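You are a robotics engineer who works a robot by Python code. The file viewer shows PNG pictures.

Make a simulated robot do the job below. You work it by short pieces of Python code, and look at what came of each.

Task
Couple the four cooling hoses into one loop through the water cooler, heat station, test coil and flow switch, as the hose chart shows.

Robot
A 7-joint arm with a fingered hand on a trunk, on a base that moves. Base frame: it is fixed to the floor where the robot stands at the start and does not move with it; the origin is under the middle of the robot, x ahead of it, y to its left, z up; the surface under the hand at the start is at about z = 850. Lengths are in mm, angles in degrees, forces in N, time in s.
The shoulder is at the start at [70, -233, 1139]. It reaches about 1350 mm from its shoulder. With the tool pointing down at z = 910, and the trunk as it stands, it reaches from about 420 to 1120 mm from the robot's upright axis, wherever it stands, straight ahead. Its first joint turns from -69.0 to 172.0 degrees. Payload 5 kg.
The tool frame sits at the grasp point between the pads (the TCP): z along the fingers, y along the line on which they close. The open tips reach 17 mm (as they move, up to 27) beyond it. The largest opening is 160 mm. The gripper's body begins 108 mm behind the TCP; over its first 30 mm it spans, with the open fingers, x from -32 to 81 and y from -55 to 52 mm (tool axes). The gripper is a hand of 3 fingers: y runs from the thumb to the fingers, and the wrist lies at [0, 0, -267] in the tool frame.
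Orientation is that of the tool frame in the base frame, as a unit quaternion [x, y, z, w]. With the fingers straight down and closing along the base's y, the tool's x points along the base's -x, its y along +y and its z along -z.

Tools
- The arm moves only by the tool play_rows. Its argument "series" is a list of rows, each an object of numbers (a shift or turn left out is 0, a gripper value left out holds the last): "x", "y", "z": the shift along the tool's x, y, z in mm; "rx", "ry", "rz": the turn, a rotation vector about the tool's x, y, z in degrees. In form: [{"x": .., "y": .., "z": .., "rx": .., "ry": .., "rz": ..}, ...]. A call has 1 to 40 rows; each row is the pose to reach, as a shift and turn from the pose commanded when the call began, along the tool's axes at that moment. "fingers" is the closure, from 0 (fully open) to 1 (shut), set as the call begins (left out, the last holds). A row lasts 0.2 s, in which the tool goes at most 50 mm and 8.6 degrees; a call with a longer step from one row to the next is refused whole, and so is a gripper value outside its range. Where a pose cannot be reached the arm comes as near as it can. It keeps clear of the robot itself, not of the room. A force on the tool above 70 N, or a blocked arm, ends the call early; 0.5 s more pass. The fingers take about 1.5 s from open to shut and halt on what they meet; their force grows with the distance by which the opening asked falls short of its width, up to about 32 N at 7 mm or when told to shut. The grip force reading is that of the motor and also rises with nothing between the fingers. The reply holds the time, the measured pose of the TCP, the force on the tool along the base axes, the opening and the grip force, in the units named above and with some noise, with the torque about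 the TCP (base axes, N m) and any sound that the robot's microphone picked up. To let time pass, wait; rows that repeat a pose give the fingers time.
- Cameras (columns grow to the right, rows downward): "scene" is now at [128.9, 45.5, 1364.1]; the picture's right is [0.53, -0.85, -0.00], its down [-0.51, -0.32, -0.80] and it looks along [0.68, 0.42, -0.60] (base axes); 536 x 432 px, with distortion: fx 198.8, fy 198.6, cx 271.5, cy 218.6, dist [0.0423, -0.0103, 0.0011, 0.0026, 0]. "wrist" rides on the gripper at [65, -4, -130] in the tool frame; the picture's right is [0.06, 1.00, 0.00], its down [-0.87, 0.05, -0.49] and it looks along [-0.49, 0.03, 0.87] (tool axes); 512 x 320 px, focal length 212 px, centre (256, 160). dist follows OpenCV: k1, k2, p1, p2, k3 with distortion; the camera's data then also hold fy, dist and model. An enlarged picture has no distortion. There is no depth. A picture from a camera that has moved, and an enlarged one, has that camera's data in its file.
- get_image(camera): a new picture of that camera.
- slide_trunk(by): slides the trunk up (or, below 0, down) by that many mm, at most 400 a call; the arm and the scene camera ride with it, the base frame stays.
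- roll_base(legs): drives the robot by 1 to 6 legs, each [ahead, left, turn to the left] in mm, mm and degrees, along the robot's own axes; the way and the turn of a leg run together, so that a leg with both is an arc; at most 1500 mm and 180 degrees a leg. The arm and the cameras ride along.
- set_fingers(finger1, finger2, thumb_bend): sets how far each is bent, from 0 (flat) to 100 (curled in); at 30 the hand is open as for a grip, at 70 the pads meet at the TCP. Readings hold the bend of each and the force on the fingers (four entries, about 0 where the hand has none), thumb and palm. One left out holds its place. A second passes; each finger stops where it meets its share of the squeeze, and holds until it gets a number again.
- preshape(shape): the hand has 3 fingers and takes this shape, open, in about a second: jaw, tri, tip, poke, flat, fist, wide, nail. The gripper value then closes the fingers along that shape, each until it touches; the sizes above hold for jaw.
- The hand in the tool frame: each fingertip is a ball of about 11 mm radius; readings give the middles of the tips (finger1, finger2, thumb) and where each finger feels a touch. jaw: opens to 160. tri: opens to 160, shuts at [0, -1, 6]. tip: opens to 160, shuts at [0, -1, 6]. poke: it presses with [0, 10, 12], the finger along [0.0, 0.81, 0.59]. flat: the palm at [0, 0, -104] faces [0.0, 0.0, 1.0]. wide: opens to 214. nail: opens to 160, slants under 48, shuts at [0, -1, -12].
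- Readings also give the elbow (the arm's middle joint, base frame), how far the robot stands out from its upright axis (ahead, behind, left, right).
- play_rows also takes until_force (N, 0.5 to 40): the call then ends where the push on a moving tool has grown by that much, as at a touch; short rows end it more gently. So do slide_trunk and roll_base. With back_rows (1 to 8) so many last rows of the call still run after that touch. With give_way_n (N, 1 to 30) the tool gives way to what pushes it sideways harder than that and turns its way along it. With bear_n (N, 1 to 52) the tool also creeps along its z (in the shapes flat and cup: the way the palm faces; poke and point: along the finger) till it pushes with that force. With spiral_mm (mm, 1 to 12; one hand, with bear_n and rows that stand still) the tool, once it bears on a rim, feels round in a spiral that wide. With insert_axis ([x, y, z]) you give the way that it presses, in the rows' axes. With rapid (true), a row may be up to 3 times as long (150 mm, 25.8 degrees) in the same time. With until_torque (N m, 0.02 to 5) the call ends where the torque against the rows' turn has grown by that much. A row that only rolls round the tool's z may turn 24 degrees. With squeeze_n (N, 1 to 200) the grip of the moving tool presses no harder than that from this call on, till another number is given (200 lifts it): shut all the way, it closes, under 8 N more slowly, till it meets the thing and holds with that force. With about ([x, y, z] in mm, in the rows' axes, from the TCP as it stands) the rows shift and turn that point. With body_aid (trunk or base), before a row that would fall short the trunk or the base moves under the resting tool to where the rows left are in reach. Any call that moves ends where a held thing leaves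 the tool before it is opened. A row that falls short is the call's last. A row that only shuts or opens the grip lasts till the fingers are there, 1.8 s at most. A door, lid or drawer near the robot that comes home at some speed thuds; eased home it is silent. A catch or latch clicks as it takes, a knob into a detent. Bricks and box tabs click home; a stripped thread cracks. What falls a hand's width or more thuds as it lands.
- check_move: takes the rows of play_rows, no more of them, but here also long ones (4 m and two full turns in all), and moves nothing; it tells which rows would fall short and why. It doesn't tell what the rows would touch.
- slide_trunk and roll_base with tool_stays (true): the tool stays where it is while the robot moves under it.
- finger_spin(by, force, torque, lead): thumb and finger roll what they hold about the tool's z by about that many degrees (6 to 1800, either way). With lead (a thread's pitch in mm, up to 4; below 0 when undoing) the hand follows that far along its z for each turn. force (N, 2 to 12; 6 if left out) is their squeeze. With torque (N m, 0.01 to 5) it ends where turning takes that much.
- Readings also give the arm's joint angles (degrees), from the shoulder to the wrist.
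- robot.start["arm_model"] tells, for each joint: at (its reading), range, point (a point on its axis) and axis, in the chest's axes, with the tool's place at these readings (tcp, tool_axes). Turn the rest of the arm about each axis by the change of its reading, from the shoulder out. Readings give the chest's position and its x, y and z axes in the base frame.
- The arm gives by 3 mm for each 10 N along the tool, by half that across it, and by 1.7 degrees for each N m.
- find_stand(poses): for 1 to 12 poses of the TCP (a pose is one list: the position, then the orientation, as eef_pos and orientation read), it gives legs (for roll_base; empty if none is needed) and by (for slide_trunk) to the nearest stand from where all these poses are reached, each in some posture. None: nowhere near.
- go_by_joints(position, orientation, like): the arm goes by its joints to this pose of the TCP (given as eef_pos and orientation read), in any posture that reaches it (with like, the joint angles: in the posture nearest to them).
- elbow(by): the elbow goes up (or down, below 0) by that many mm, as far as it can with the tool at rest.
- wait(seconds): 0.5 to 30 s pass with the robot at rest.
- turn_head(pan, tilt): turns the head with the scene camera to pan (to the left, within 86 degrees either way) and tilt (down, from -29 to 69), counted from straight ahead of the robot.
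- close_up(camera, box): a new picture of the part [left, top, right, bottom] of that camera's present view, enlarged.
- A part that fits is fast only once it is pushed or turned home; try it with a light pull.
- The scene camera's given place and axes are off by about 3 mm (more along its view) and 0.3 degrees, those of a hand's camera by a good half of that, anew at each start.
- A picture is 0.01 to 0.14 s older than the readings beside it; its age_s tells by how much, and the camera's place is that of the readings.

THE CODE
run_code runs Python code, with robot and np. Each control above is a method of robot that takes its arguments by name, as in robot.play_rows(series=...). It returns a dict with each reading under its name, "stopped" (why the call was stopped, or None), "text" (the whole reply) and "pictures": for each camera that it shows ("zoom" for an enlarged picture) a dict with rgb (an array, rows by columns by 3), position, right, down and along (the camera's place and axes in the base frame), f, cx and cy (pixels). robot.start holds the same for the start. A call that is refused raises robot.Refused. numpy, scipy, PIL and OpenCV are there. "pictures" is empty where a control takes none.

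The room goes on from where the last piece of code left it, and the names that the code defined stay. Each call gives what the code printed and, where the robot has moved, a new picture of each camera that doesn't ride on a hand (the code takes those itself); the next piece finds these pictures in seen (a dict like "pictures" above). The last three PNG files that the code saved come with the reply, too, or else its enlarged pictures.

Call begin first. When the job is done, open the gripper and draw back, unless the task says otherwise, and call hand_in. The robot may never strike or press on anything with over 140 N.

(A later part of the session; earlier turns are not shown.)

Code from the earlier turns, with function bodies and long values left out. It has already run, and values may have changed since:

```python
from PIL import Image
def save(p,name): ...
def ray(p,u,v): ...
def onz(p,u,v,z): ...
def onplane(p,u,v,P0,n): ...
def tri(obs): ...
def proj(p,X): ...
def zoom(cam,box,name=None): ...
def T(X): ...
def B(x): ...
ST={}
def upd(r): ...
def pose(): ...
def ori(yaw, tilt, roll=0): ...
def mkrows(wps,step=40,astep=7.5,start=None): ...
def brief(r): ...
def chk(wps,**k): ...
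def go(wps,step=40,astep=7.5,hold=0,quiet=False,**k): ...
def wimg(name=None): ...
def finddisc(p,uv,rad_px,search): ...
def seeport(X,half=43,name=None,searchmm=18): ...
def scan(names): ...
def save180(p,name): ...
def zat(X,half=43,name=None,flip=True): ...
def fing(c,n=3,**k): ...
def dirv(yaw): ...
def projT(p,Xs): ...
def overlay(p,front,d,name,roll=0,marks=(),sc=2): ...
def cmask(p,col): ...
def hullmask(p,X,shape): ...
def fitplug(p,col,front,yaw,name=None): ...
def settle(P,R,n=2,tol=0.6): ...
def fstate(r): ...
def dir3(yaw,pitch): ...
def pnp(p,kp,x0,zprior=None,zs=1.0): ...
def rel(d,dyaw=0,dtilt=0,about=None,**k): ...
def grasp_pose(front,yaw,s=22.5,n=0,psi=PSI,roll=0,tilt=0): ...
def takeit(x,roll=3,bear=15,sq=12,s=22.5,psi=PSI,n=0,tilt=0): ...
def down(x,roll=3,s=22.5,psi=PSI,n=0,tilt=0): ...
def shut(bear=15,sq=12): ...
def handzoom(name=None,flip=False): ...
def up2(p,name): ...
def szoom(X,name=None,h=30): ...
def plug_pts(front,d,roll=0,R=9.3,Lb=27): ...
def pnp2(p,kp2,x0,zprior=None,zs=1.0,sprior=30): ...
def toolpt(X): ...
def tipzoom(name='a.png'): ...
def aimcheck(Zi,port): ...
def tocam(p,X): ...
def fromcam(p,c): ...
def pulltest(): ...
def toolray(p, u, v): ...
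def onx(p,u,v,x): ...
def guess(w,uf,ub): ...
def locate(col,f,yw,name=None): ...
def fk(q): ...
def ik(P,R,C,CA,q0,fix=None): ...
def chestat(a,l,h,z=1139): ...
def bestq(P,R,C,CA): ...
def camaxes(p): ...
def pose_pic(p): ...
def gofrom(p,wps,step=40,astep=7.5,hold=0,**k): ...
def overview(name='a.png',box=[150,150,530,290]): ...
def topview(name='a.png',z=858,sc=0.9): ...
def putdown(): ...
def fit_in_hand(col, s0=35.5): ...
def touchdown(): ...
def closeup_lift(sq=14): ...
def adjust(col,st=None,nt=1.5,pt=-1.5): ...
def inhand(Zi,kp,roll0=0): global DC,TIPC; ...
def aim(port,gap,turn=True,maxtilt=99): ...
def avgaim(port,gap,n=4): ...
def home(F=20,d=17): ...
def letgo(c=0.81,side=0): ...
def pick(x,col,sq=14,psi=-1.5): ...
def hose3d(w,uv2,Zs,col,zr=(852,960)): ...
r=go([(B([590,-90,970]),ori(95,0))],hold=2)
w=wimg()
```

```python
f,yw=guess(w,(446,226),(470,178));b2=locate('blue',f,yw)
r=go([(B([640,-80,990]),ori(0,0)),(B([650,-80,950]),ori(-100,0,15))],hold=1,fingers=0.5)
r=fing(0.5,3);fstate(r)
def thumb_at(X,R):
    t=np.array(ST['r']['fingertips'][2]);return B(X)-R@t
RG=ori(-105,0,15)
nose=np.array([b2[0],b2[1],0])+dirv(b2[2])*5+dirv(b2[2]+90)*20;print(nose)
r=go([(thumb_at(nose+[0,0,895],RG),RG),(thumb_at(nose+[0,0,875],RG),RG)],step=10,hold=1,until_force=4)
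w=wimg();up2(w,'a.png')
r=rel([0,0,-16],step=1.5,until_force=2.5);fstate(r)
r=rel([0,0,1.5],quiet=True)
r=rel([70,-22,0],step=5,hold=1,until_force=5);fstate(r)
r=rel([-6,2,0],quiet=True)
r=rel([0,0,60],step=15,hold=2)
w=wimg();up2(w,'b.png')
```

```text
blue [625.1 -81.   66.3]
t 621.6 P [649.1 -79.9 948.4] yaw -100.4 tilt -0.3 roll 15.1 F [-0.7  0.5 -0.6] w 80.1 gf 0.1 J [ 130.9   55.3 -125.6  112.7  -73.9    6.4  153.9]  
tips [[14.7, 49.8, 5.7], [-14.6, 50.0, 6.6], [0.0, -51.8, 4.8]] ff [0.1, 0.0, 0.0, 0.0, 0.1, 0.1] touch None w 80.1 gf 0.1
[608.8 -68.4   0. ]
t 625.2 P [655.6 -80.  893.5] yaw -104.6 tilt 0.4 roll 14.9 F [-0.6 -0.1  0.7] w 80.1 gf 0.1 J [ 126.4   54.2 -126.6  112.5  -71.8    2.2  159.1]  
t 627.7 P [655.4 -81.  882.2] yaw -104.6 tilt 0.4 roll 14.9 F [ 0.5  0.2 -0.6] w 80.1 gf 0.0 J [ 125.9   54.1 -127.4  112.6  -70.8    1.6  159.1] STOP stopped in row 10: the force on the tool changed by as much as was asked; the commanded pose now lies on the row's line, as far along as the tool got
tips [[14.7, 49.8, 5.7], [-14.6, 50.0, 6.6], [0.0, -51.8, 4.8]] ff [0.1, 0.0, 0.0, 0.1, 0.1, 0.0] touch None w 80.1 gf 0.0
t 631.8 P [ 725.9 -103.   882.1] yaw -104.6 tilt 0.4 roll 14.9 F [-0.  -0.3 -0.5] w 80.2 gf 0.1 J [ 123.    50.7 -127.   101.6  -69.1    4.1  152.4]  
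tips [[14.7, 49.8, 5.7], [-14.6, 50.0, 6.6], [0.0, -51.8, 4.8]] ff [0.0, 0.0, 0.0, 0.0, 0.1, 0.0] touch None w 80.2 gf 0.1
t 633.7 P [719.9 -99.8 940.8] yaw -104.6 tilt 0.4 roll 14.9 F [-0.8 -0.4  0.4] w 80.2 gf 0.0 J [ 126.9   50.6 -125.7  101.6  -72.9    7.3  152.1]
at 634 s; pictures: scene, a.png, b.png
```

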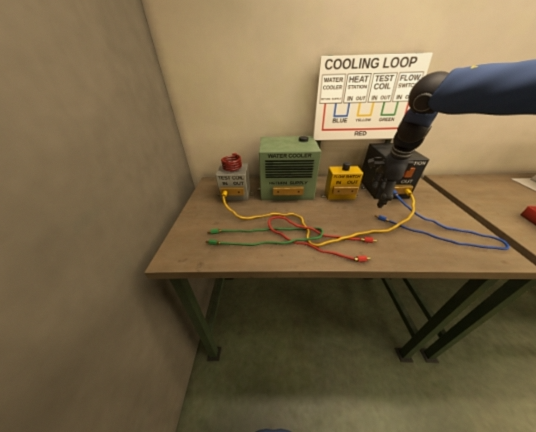

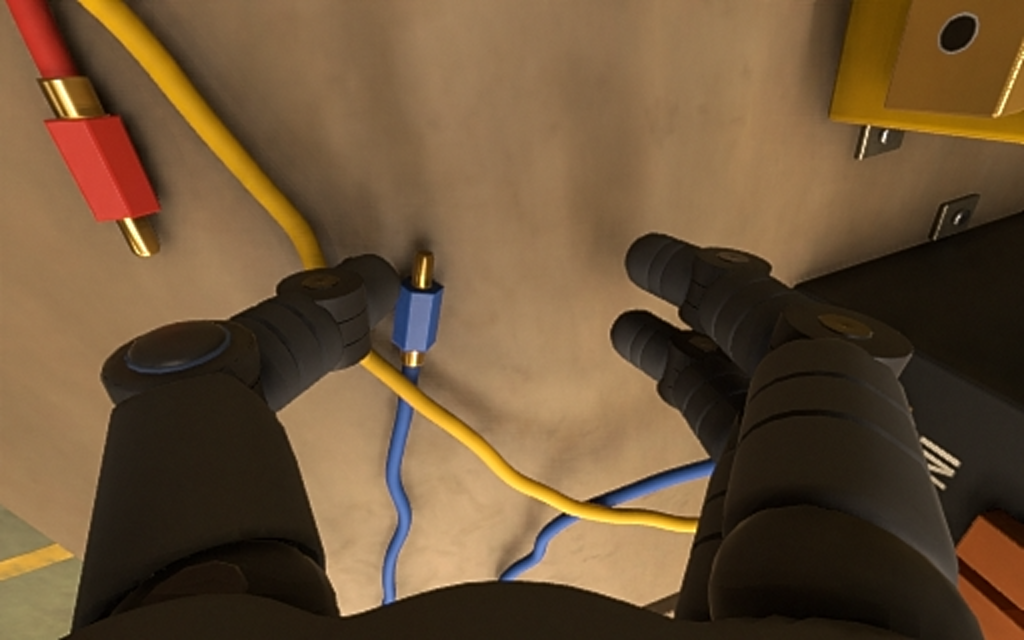

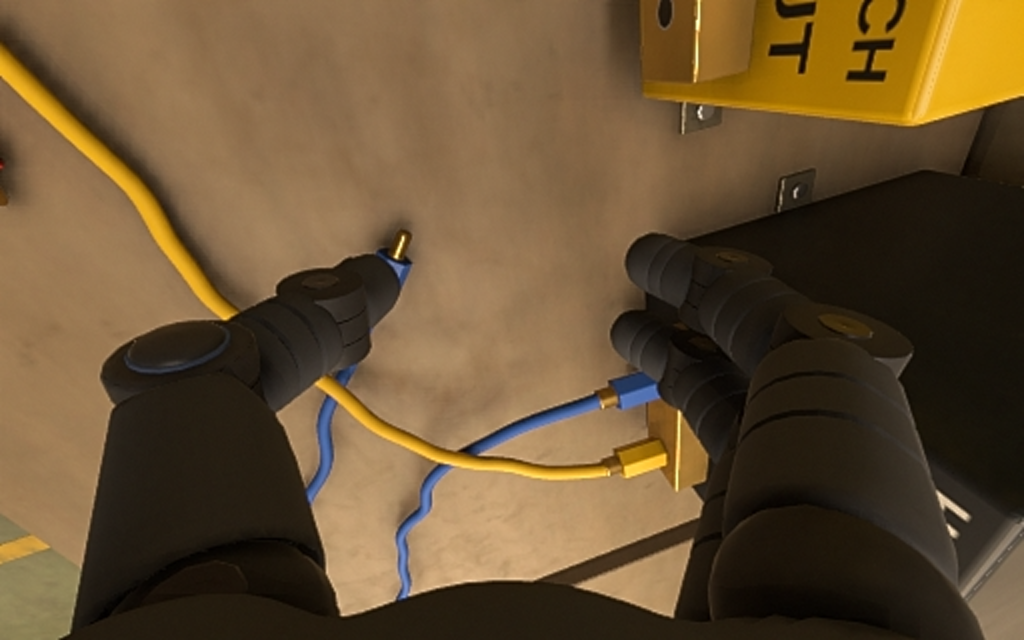

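```python
r=go([(B([600,-10,945]),ori(-92,0,15))],hold=2)
r1=locate('red',[552,-32],-96)
RG=ori(-92,0,15)
st=np.array([r1[0],r1[1],0])-dirv(r1[2])*9+dirv(r1[2]-90)*25;print(st)
r=go([(thumb_at(st+[0,0,895],RG),RG),(thumb_at(st+[0,0,875],RG),RG)],step=10,hold=1,until_force=4)
r=rel([0,0,-16],step=1.5,until_force=2.5);fstate(r)
r=rel([0,0,1.5],quiet=True)
r=rel([55,0,0],step=4,hold=1,until_force=5);fstate(r)
Zs=szoom([590,0,870],'a.png',h=40)
r=rel([40,5,0],step=4,hold=1,until_force=5);fstate(r)
Zs=szoom([590,0,870],'b.png',h=40)
```

```text
t 635.5 P [602.2 -11.6 948.9] yaw -92.4 tilt -0.3 roll 15.1 F [-0.3 -0.3  0.4] w 80.2 gf 0.1 J [ 131.7   54.  -123.5  121.4  -72.9    6.6  156.2]  
red [544.9 -28.4 -99. ]
[521.6 -15.6   0. ]
t 639.0 P [566.4 -16.9 890.4] yaw -92.0 tilt -0.0 roll 15.1 F [-0.4 -0.5  0.6] w 80.2 gf 0.1 J [ 128.1   56.8 -125.   126.6  -71.1    0.5  158. ]  
t 641.0 P [568.2 -15.5 882. ] yaw -92.0 tilt 0.0 roll 15.0 F [-0.4 -0.2 -0.2] w 79.4 gf 0.1 J [ 127.3   56.8 -125.   126.4  -70.8   -0.1  157.8] STOP stopped in row 8: the force on the tool changed by as much as was asked; the commanded pose now lies on the row's line, as far along as the tool got
   > touch: [-, -, [3.0, -57.9, 17.1]]
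tips [[14.7, 49.8, 5.7], [-14.6, 50.0, 6.6], [0.0, -51.8, 4.8]] ff [0.1, 0.0, 0.0, 0.1, 0.3, 0.1] touch [None, None, [3.0, -57.9, 17.1]] w 79.4 gf 0.1
t 644.9 P [624.6 -15.6 885.2] yaw -92.0 tilt 0.1 roll 15.1 F [-0.1 -0.9  0.6] w 80.5 gf 0.1 J [ 125.    53.5 -124.4  118.9  -69.3    1.2  154.1]  
   > touch: [-, -, [3.0, -45.1, 13.2]]
tips [[14.7, 49.8, 5.7], [-14.6, 50.0, 6.6], [0.0, -51.8, 4.8]] ff [0.0, 0.1, 0.1, 0.0, 0.5, 0.0] touch [None, None, [3.0, -45.1, 13.2]] w 80.5 gf 0.1
t 647.5 P [663.4 -11.4 884. ] yaw -92.0 tilt 0.1 roll 15.1 F [0.4 0.2 0.5] w 80.0 gf 0.1 J [ 123.7   50.6 -124.3  113.7  -68.     2.5  152. ]  
   > touch: [-, -, [3.6, -44.8, 12.2]]
tips [[14.7, 49.8, 5.7], [-14.6, 50.0, 6.6], [0.0, -52.0, 3.9]] ff [0.0, 0.0, 0.0, 0.0, 0.5, 0.0] touch [None, None, [3.6, -44.8, 12.2]] w 80.0 gf 0.1
at 648 s; pictures: scene, a.png, b.png
```

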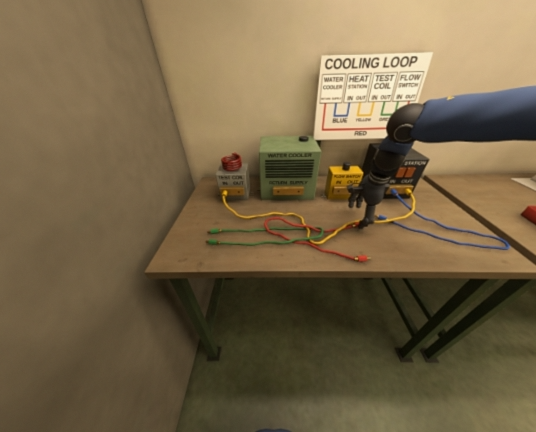

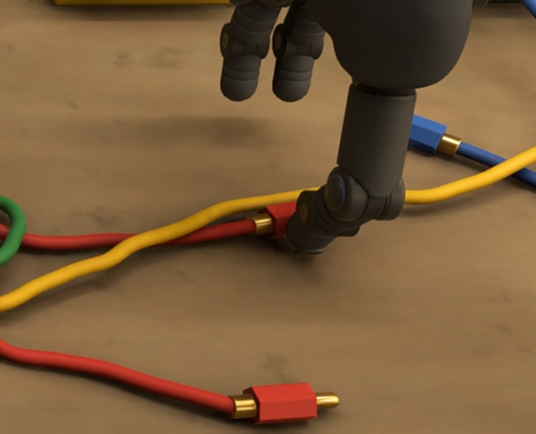

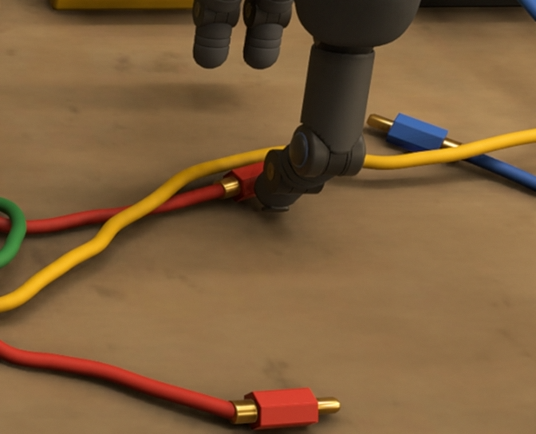

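```python
r=rel([-50,0,0],step=5,hold=1)
r=rel([0,0,60],step=15,hold=1)
r=go([(B([600,-60,980]),ori(0,0)),(B([600,-85,960]),ori(100,0))],hold=2,fingers=0.72)
w=wimg();up2(w,'a.png')
r=upd(robot.wait(seconds=0.5))
Zs=szoom([600,-40,870],'b.png',h=45)
```

```text
t 649.9 P [613.9 -11.3 883.4] yaw -92.0 tilt 0.1 roll 15.1 F [-0.1 -0.5  0.9] w 80.3 gf 0.0 J [ 125.4   53.8 -124.3  120.6  -69.5    0.9  155.4]  
t 651.2 P [611.2 -12.9 944. ] yaw -92.0 tilt 0.1 roll 15.1 F [0.  0.4 0.4] w 80.3 gf 0.1 J [ 129.4   53.8 -122.   120.   -73.4    5.8  155. ]  
t 657.0 P [603.6 -83.6 959.8] yaw 100.3 tilt 0.3 roll -0.1 F [-0.  -0.4  0.1] w 45.9 gf 0.1 J [ 139.1   48.7 -138.8  108.7  -72.3   25.6  -49.7]  
at 658 s; pictures: scene, a.png, b.png
```

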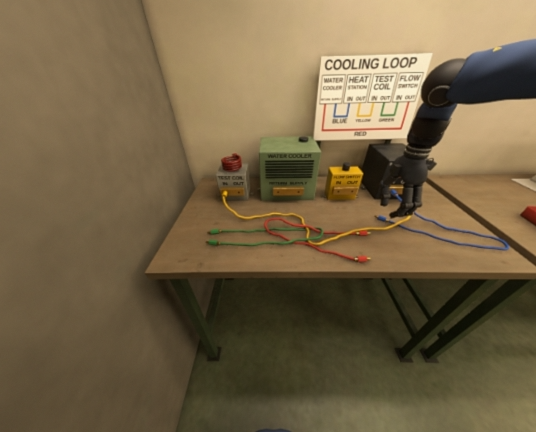

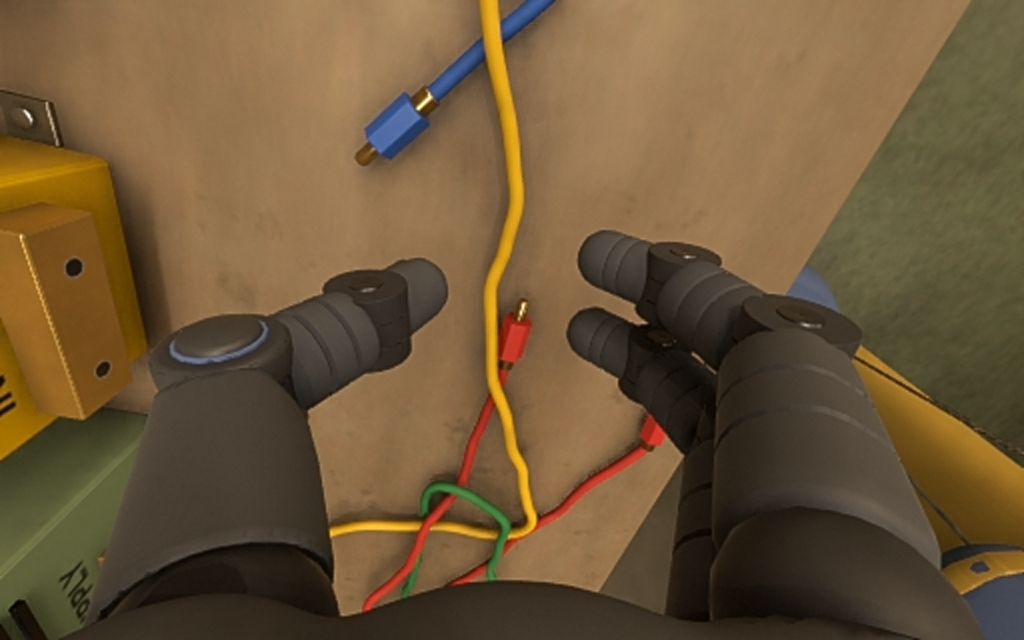

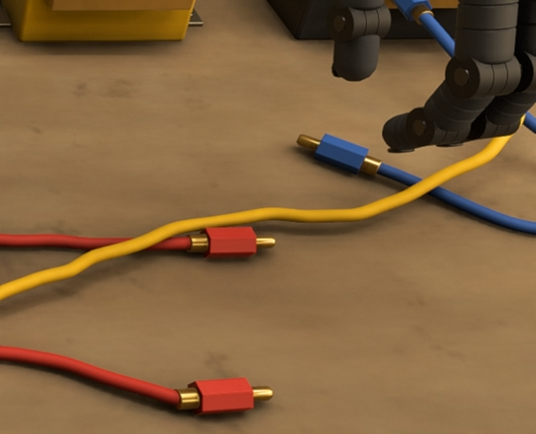

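```python
pts_=[hose3d(w,uv,Zs,'yellow',(850,900)) for uv in [(492,360),(492,290),(508,240),(517,195),(512,150),(500,90)]]
for p_ in pts_: print(p_)
r1=locate('red',*guess(w,(519,322),(509,360)))
r=rel([0,0,25],quiet=True)
r=upd(robot.preshape(shape='nail')); r=fing(0.84,5,squeeze_n=5)
c=T(onz(w,514/2,215/2,860));print(c)
RG=ori(92,0,0.5)
w2=wimg()
r=gofrom(w2,[(B([c[0]+1,c[1],890]),RG),(B([c[0]+1,c[1],857]),RG)],step=8,hold=1,until_force=4);fstate(r)
touchdown()
a=handzoom()
r=upd(robot.play_rows(series=[dict(z=0)]*8,fingers=1.0,squeeze_n=8,bear_n=3)); fstate(r)
b=handzoom()
r=rel([0,0,30],step=3,hold=2,until_force=4);fstate(r)
c_=handzoom()
Image.fromarray(np.vstack([np.hstack([a['rgb'],b['rgb']]),np.hstack([c_['rgb'],c_['rgb']*0])])).save('a.png')
Zs=szoom([590,-20,870],'b.png',h=45)
```

```text
[593.4   5.9 871. ]
[604.  -41.3 869.5]
[602.  -72.7 868.9]
[603.3 -97.8 870.5]
[ 611.  -118.5  872.4]
[ 622.5 -142.1  873.9]
red [582.8 -20.7 -90.6]
[601.5 -84.5 860. ]
t 668.4 P [600.  -85.  855.3] yaw 92.4 tilt -0.1 roll 0.6 F [-0.3  0.6  0.5] w 25.8 gf 0.1 J [ 128.1   51.7 -134.8  110.   -70.5   16.8  -40.2]  
tips [[15.6, 23.0, -12.1], [-14.8, 23.1, -12.5], [0.5, -24.9, -12.9]] ff [0.1, 0.0, 0.0, 0.0, 0.0, 0.1] touch None w 25.8 gf 0.1
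t 670.8 P [600.8 -83.8 848.7] yaw 92.4 tilt -0.2 roll 0.4 F [ 0.5 -1.   7.2] w 25.7 gf 0.0 J [ 127.4   51.8 -134.7  109.9  -70.2   16.2  -40.2]  
   > touch: [[13.3, 16.4, -1.4], [-16.7, 17.6, -1.7], [-0.1, -25.3, -2.1]]
tips [[14.4, 8.5, -11.0], [-14.6, 9.6, -11.2], [0.6, -17.0, -13.4]] ff [0.9, 0.7, 0.0, 0.0, 0.0, 0.1] touch [[15.2, 8.0, -1.0], [-14.5, 8.9, -1.5], None] w 1.9 gf 7.9
t 675.3 P [600.7 -83.1 877.1] yaw 92.4 tilt -0.1 roll 0.6 F [-1.2 -0.9 -0.7] w 1.9 gf 8.2 J [ 129.4   51.9 -133.6  109.8  -72.5   18.1  -40.6]  
tips [[14.4, 8.5, -11.0], [-14.6, 9.6, -11.2], [0.6, -17.0, -13.4]] ff [0.0, 0.0, 0.0, 0.0, 0.0, 0.1] touch None w 1.9 gf 8.2
at 675 s; pictures: scene, a.png, b.png
```

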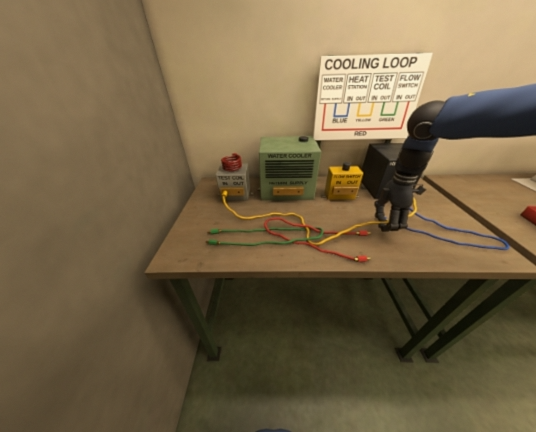

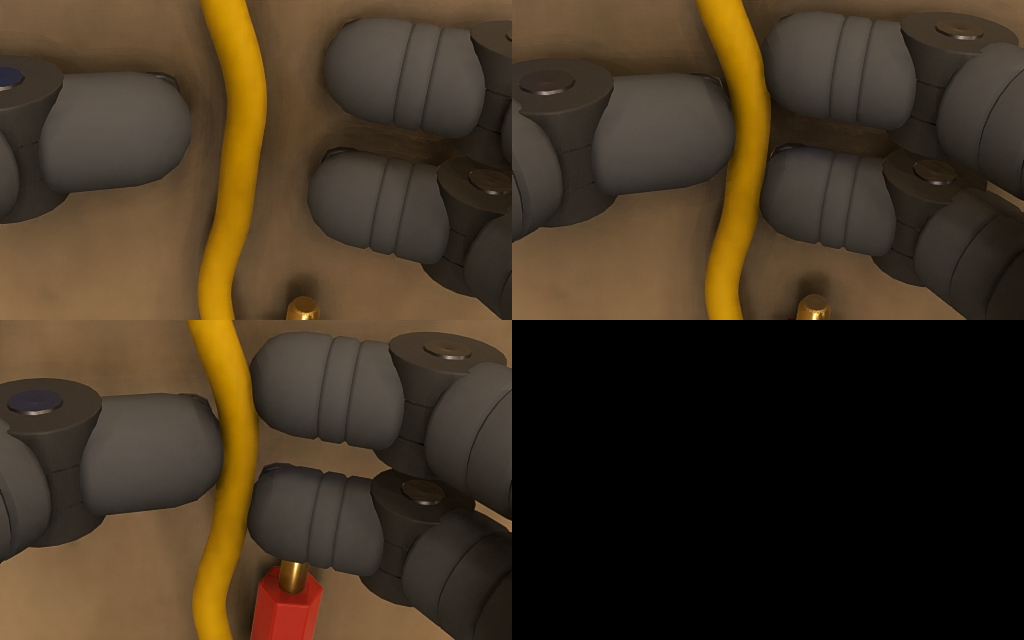

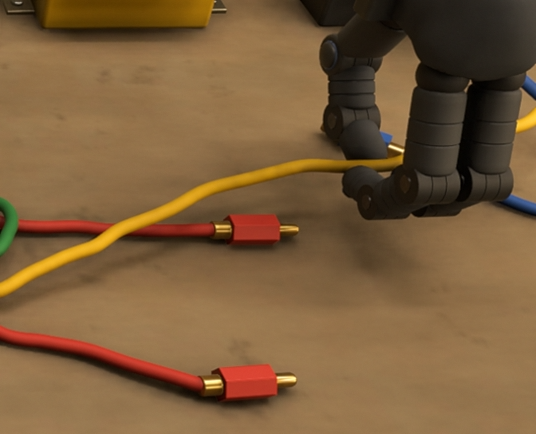

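```python
r=go([(B([585,-105,885]),ori(98,0)),(B([552,-132,885]),ori(105,0))],step=3,astep=2,hold=3,until_force=3.5);print(T(r.get('mean force') or r['ft_force']))
Zs=szoom([570,-20,870],'a.png',h=50)
P=T(pose()[0])
r=go([(B([P[0],P[1],852]),None)],step=3,astep=2,hold=3,until_force=3.5);print(T(r.get('mean force') or r['ft_force']))
Zs=szoom([570,-20,870],'b.png',h=50)
```

```text
t 681.1 P [ 552.1 -133.2  885.9] yaw 104.6 tilt -0.3 roll -0.0 F [-0.2  1.6 -0.4] w 1.7 gf 7.8 J [ 135.3   58.8 -137.3  114.5  -75.2   16.5  -56.1]  
[-0.5  0.5 -0.3]
t 684.3 P [ 551.  -131.8  853.1] yaw 104.6 tilt -0.3 roll -0.0 F [-0.6  0.2  0.8] w 1.7 gf 8.2 J [ 132.2   59.1 -137.3  114.7  -73.1   13.9  -55.6]  
[ 0.5  0.6 -0.3]
at 684 s; pictures: scene, a.png, b.png
```

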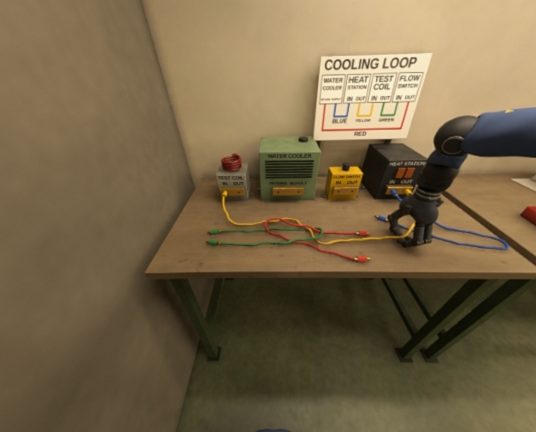

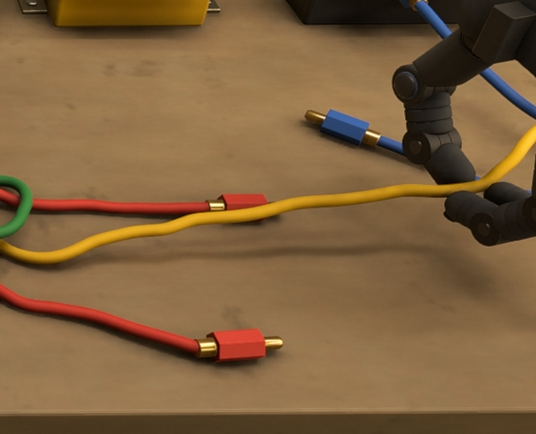

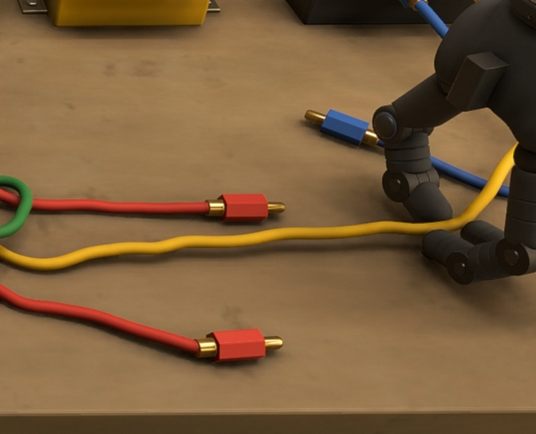

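```python
r=go([(B([585,-105,850]),ori(98,0)),(B([597,-90,849.5]),ori(93,0))],step=3,astep=2,hold=2,until_force=4)
r=fing(0.92,3);r=fing(0.82,3)
r=rel([0,0,70],step=8,hold=1,until_force=3)
r=go([(B([660,-100,960]),ori(60,0))],hold=2)
w=wimg();up2(w,'a.png');topview('b.png')
```

```text
t 689.3 P [597.2 -91.6 850.6] yaw 92.8 tilt 0.4 roll 0.2 F [ 0.  -0.2 -0.5] w 1.8 gf 7.3 J [ 128.    53.  -134.9  110.3  -70.1   15.9  -41.5]  
t 695.3 P [597.2 -89.8 919.4] yaw 92.8 tilt 0.4 roll -0.0 F [ 0.2 -0.2  0.6] w 27.6 gf 0.0 J [ 133.1   52.6 -133.5  109.7  -74.8   20.7  -42.7]  
t 696.8 P [ 658.3 -100.6  959.8] yaw 59.9 tilt 0.0 roll -0.2 F [ 0.3 -0.6 -0.2] w 27.6 gf 0.2 J [ 131.    48.4 -130.4   99.2  -78.5   23.9  -16. ]
at 697 s; pictures: scene, a.png, b.png
```

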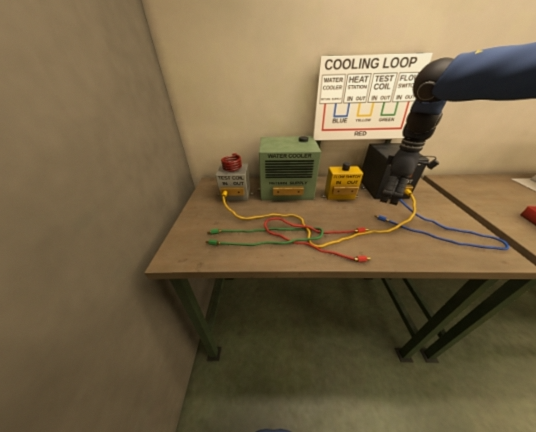

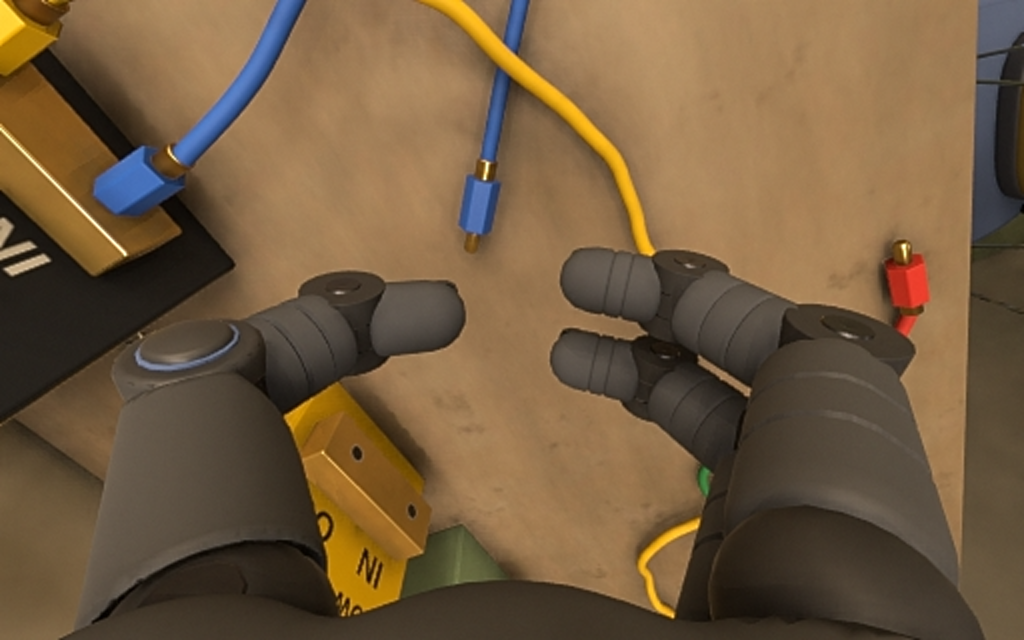

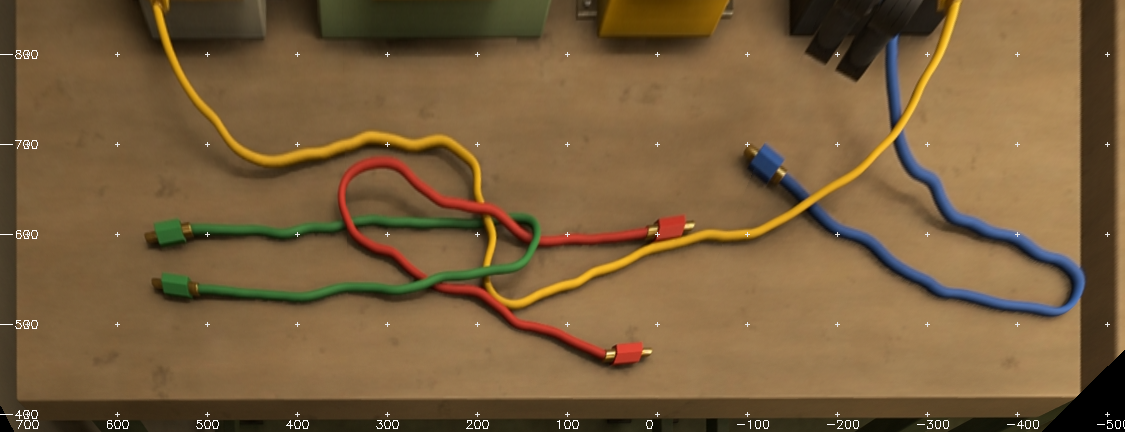

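```python
wp=[(B([620,200,1000]),ori(70,0)),(B([565,510,930]),ori(90,0))]
r=go(wp,hold=2,fingers=0.83)
w=wimg();up2(w,'b.png')
g2=locate('green',[535,548],88,'a.png');g1=locate('green',[592,555],100,'c.png')
```

```text
t 701.4 P [564.3 510.2 927.2] yaw 90.1 tilt -0.2 roll 0.0 F [0.3 0.8 0.2] w 28.1 gf 0.1 J [ 122.1    2.1 -112.    99.9  -64.2   28.     7.9]  
green [543.1 550.9  80.2]
green [598.5 537.4 112.9]
at 701 s; pictures: scene, b.png, a.png, c.png
```

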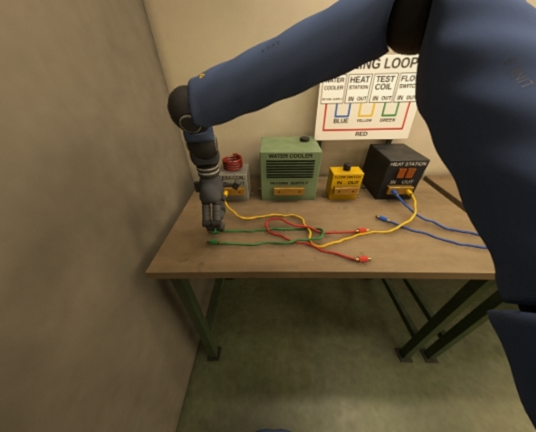

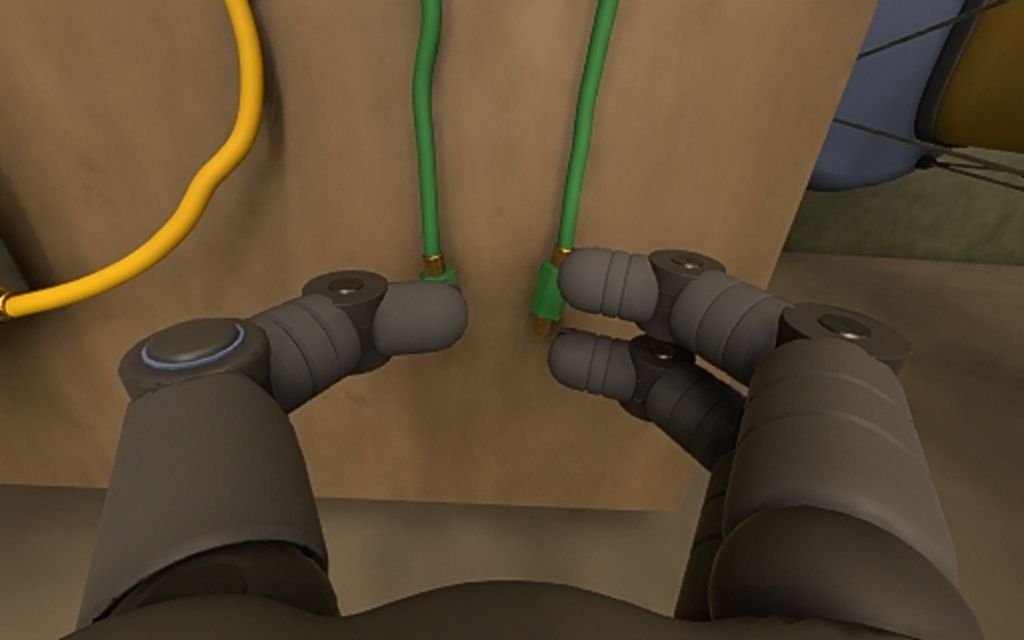

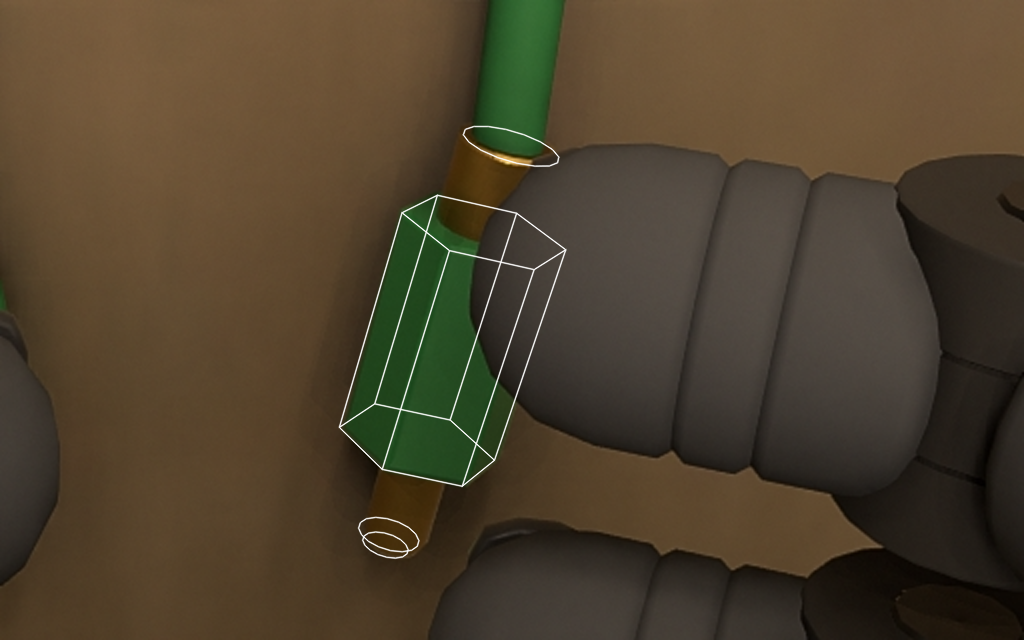

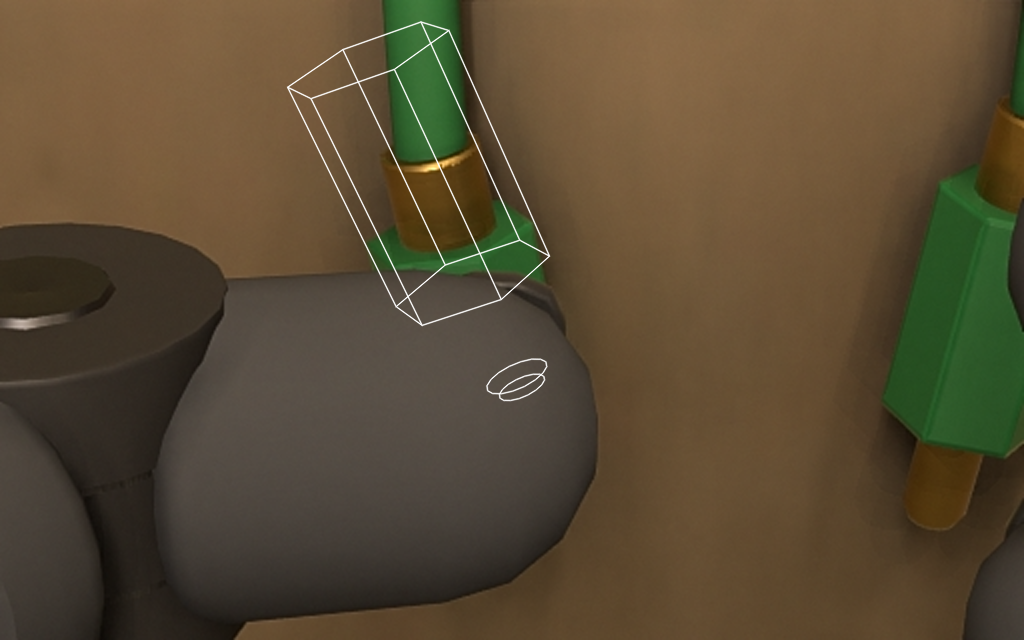

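```python
r=go([(B([538,515,920]),ori(82,0))],hold=2)
g2=locate('green',g2[:2],82,'b.png')
r=pick(g2,'green')
```

```text
t 702.3 P [538.2 514.7 920.2] yaw 82.1 tilt 0.0 roll 0.2 F [-0.8 -0.4 -0.6] w 27.7 gf 0.0 J [ 120.9    2.5 -109.8  102.8  -65.3   26.    18.6]  
green [542.4 548.4  81.1]
t 705.5 P [537.  515.9 855. ] yaw 79.9 tilt 0.0 roll 0.5 F [-0.1  0.5  0.1] w 27.7 gf 0.1 J [ 116.7    1.4 -112.5  103.3  -62.6   21.3   22. ]  
t 707.7 P [536.2 516.4 848.3] yaw 79.9 tilt 0.0 roll 0.3 F [-0.5 -0.7  5.4] w 27.6 gf 0.0 J [ 116.2    1.3 -112.7  103.2  -62.5   20.8   22. ]  
   > touch: [[15.8, 18.0, -0.8], -, [0.0, -25.8, -2.2]]
in hand: s 32.8 n 1.5 psi -2.1
t 711.6 P [535.9 514.1 848.8] yaw 79.9 tilt 0.0 roll 0.3 F [ 0.2 -1.5  5.9] w 27.0 gf 0.0 J [ 116.2    1.5 -112.7  103.5  -62.6   20.6   22. ]  
   > touch: [[15.7, 18.0, -0.6], -, [0.1, -25.0, -1.9]]
in hand: s 34.8 n 1.6 psi -2.2
tips [[14.6, 9.0, -12.6], [-14.8, 15.9, -11.7], [-1.0, -17.5, -14.0]] ff [1.2, 5.1, 0.0, 0.0, 6.5, 0.0] touch [[14.9, 9.0, -1.7], [-15.3, 11.4, -4.6], [0.7, -13.9, -6.7]] w 8.9 gf 5.0
t 715.9 P [535.4 514.  857.4] yaw 79.9 tilt 0.2 roll 0.5 F [ 0.3  0.4 -0.3] w 4.6 gf 5.1 J [ 116.6    1.8 -112.1  103.6  -63.    21.2   21.9]  
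   > touch: [-, [-15.1, 6.2, -7.5], [-0.7, -8.9, -10.3]]
tips [[14.6, 8.5, -10.7], [-14.5, 14.3, -11.2], [-0.7, -16.5, -12.3]] ff [0.0, 2.5, 0.1, 0.1, 4.7, 0.0] touch [None, [-15.1, 6.2, -7.5], [-0.7, -8.9, -10.3]] w 4.6 gf 5.1
tips [[14.7, 8.2, -11.7], [-14.7, 12.7, -12.0], [0.0, -16.9, -13.6]] ff [0.1, 5.9, 0.0, 0.0, 10.1, 0.0] touch [None, [-14.7, 6.4, -9.6], [-1.9, -9.4, -11.4]] w 3.9 gf 14.1
at 719 s; pictures: scene, b.png, a.png
```

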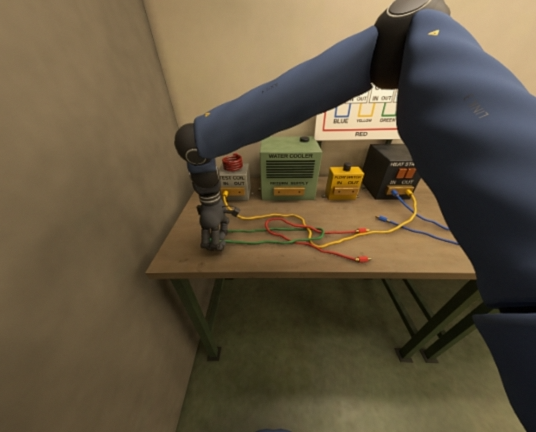

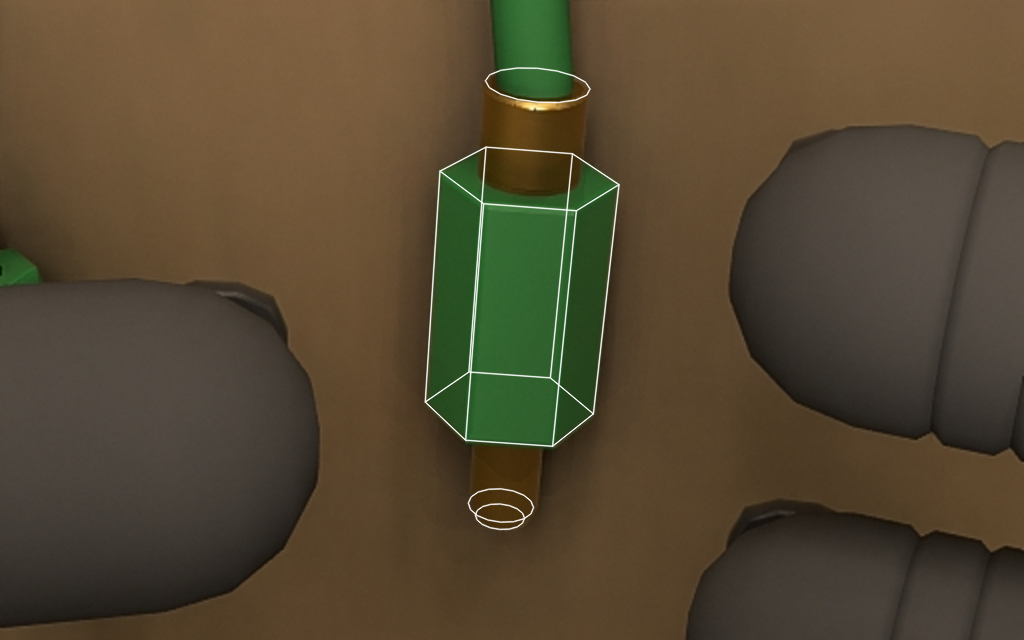

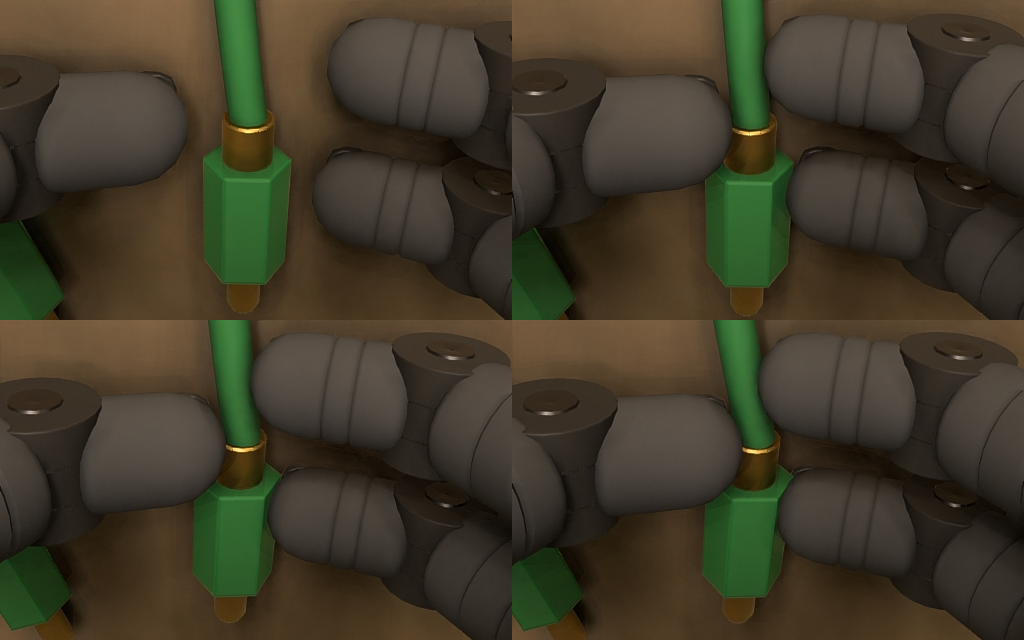

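```python
r=go([(B([540,490,940]),ori(80,8)),(B([550,420,1030]),ori(75,20)),(B([580,290,1130]),ori(55,35))],step=10,astep=3,hold=1);fstate(r)
a=handzoom();zoom('scene',[170,90,430,290],'a.png')
r=go([(B([630,130,1150]),ori(20,35))],step=8,astep=2.5,hold=1);fstate(r)
b=handzoom();zoom('scene',[170,90,430,290],'b.png')
Image.fromarray(np.hstack([a['rgb'],b['rgb']])).save('c.png')
```

```text
t 727.1 P [ 580.4  291.1 1129.6] yaw 54.8 tilt 35.1 roll -0.0 F [ 0.9  0.6 -0.7] w 4.0 gf 5.9 J [ 128.6   45.  -100.3  123.5  -56.8   14.7   34.8]  
   > touch: [-, [-14.8, 6.1, -8.8], [-2.8, -8.9, -9.7]]
tips [[15.1, 9.1, -11.2], [-14.8, 14.3, -11.4], [-0.6, -17.5, -12.5]] ff [0.1, 3.5, 0.0, 0.0, 6.6, 0.1] touch [None, [-14.8, 6.1, -8.8], [-2.8, -8.9, -9.7]] w 4.0 gf 5.9
t 732.3 P [ 628.4  129.5 1149.4] yaw 20.0 tilt 34.8 roll -0.2 F [0.6 0.3 0. ] w 2.9 gf 6.7 J [ 134.9   50.8 -104.8  123.   -70.8    6.3   55.4]  
   > touch: [-, [-14.6, 4.1, -7.5], [-2.5, -9.2, -8.8]]
tips [[15.3, 8.9, -10.6], [-14.8, 12.7, -11.1], [-0.6, -17.5, -12.5]] ff [0.0, 3.8, 0.0, 0.0, 7.3, 0.0] touch [None, [-14.6, 4.1, -7.5], [-2.5, -9.2, -8.8]] w 2.9 gf 6.7
at 732 s; pictures: scene, a.png, b.png, c.png
```

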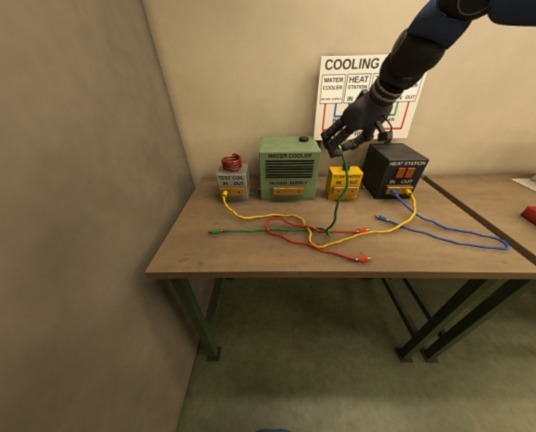

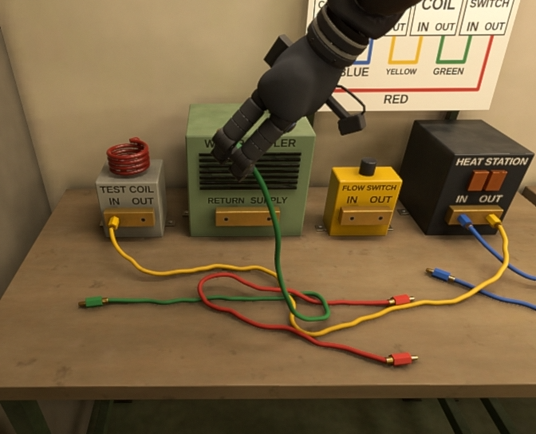

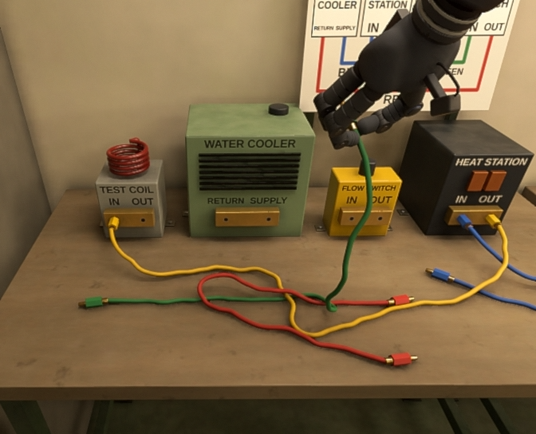

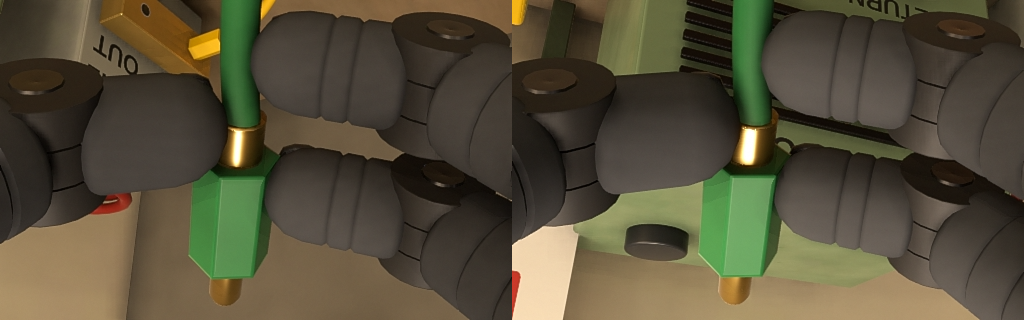

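```python
r=go([(B([690,130,1215]),ori(10,42))],step=6,astep=2.5,hold=2,until_force=4);fstate(r)
zoom('scene',[250,150,410,270],'a.png')
r=go([(B([740,100,1235]),ori(0,42))],step=5,astep=2.5,hold=2,until_force=4);fstate(r)
zoom('scene',[250,150,410,270],'b.png')
```

```text
t 737.2 P [ 689.6  129.5 1216.6] yaw 10.0 tilt 42.0 roll 0.1 F [ 0.1  0.8 -0.4] w 2.9 gf 6.3 J [ 136.4   46.3 -104.2  116.5  -72.7    0.3   62. ]  
   > touch: [-, [-15.3, 5.1, -7.8], [-2.7, -8.5, -9.4]]
tips [[15.3, 8.9, -10.6], [-14.8, 12.7, -11.1], [-0.6, -17.5, -12.5]] ff [0.0, 3.8, 0.0, 0.1, 7.0, 0.0] touch [None, [-15.3, 5.1, -7.8], [-2.7, -8.5, -9.4]] w 2.9 gf 6.3
t 740.4 P [ 740.4  102.5 1235.3] yaw -0.1 tilt 42.2 roll 0.1 F [ 0.1 -0.5  0.1] w 2.1 gf 14.3 J [ 141.8   41.  -114.5  109.3  -70.6    0.7   67. ]  
   > touch: [-, [-15.0, 5.7, -8.8], [-3.0, -8.7, -9.7]]
tips [[15.1, 7.4, -11.3], [-14.8, 12.7, -11.1], [0.3, -16.0, -12.7]] ff [0.0, 6.7, 0.0, 0.0, 11.1, 0.1] touch [None, [-15.0, 5.7, -8.8], [-3.0, -8.7, -9.7]] w 2.1 gf 14.3
at 740 s; pictures: scene, a.png, b.png
```

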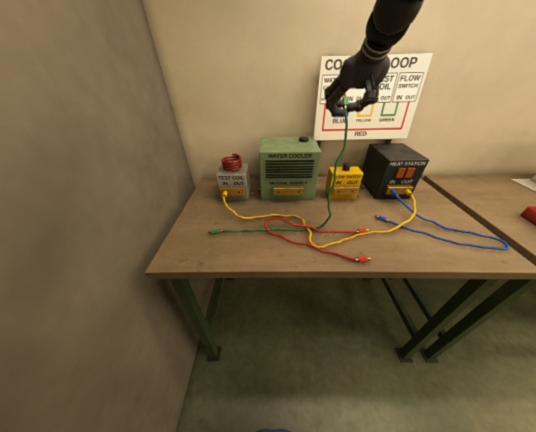

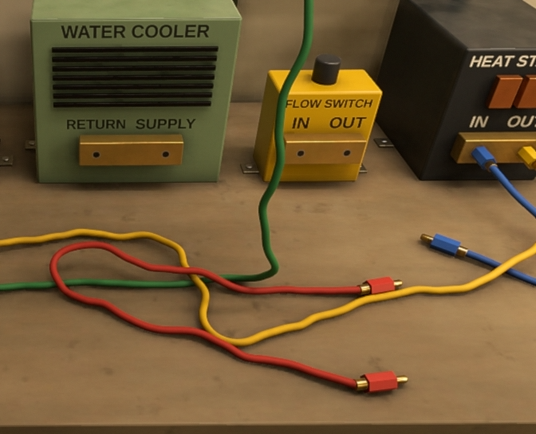

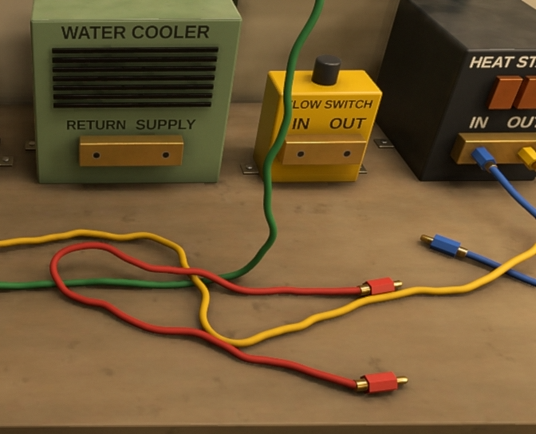

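```python
r=go([(B([710,0,1150]),ori(-20,35)),(B([690,-90,1040]),ori(-45,20)),(B([690,-90,965]),ori(-55,8))],step=9,astep=2.5,hold=1);fstate(r)
zoom('scene',[190,140,430,280],'a.png')
r=go([(B([695,-30,925]),ori(-40,3)),(B([715,31,904]),ori(0,0))],step=6,astep=2.5,hold=2);fstate(r)
topview('b.png');Zi=tipzoom('c.png')
```

```text
Traceback (most recent call last):
  File "code110", line 2, in <module>
    r=go([(B([710,0,1150]),ori(-20,35)),(B([690,-90,1040]),ori(-45,20)),(B([690,-90,965]),ori(-55,8))],step=9,astep=2.5,hold=1);fstate(r)
  File "code7", line 42, in go
    assert len(rows)<=40,len(rows)
           ^^^^^^^^^^^^^
AssertionError: 42
at 740 s; pictures: none, as the robot has not moved
```

```python
r=go([(B([710,0,1150]),ori(-20,35)),(B([690,-90,1040]),ori(-45,20)),(B([690,-90,965]),ori(-55,8))],step=11,astep=3,hold=1);fstate(r)
zoom('scene',[190,140,430,280],'a.png')
r=go([(B([695,-30,925]),ori(-40,3)),(B([715,31,904]),ori(0,0))],step=6,astep=2.5,hold=2);fstate(r)
topview('b.png');Zi=tipzoom('c.png')
```

```text
t 747.8 P [688.4 -92.  966. ] yaw -55.0 tilt 7.9 roll -0.1 F [ 0.1 -0.4 -0.2] w 1.9 gf 4.8 J [ 131.4   44.4 -131.6   99.3  -77.4   18.2  102. ]  
   > touch: [-, [-15.0, 4.9, -7.1], [0.0, -8.0, -8.0]]
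tips [[15.3, 7.6, -11.6], [-14.8, 12.7, -11.1], [0.4, -16.5, -12.5]] ff [0.0, 2.7, 0.0, 0.0, 5.5, 0.0] touch [None, [-15.0, 4.9, -7.1], [0.0, -8.0, -8.0]] w 1.9 gf 4.8
t 754.3 P [713.7  31.1 902.3] yaw -0.2 tilt -0.2 roll 0.0 F [ 0.2 -0.2 -0.2] w 0.2 gf 14.1 J [ 123.8   36.2 -129.7   95.9  -69.3   24.5   55.1]  
   > touch: [-, [-15.1, 5.0, -1.1], [-4.2, -8.4, -2.7]]
tips [[15.2, 6.5, -12.3], [-13.9, 12.4, -11.5], [-0.5, -16.1, -11.8]] ff [0.0, 7.0, 0.0, 0.0, 12.5, 0.0] touch [None, [-15.1, 5.0, -1.1], [-4.2, -8.4, -2.7]] w 0.2 gf 14.1
at 754 s; pictures: scene, a.png, b.png, c.png
```

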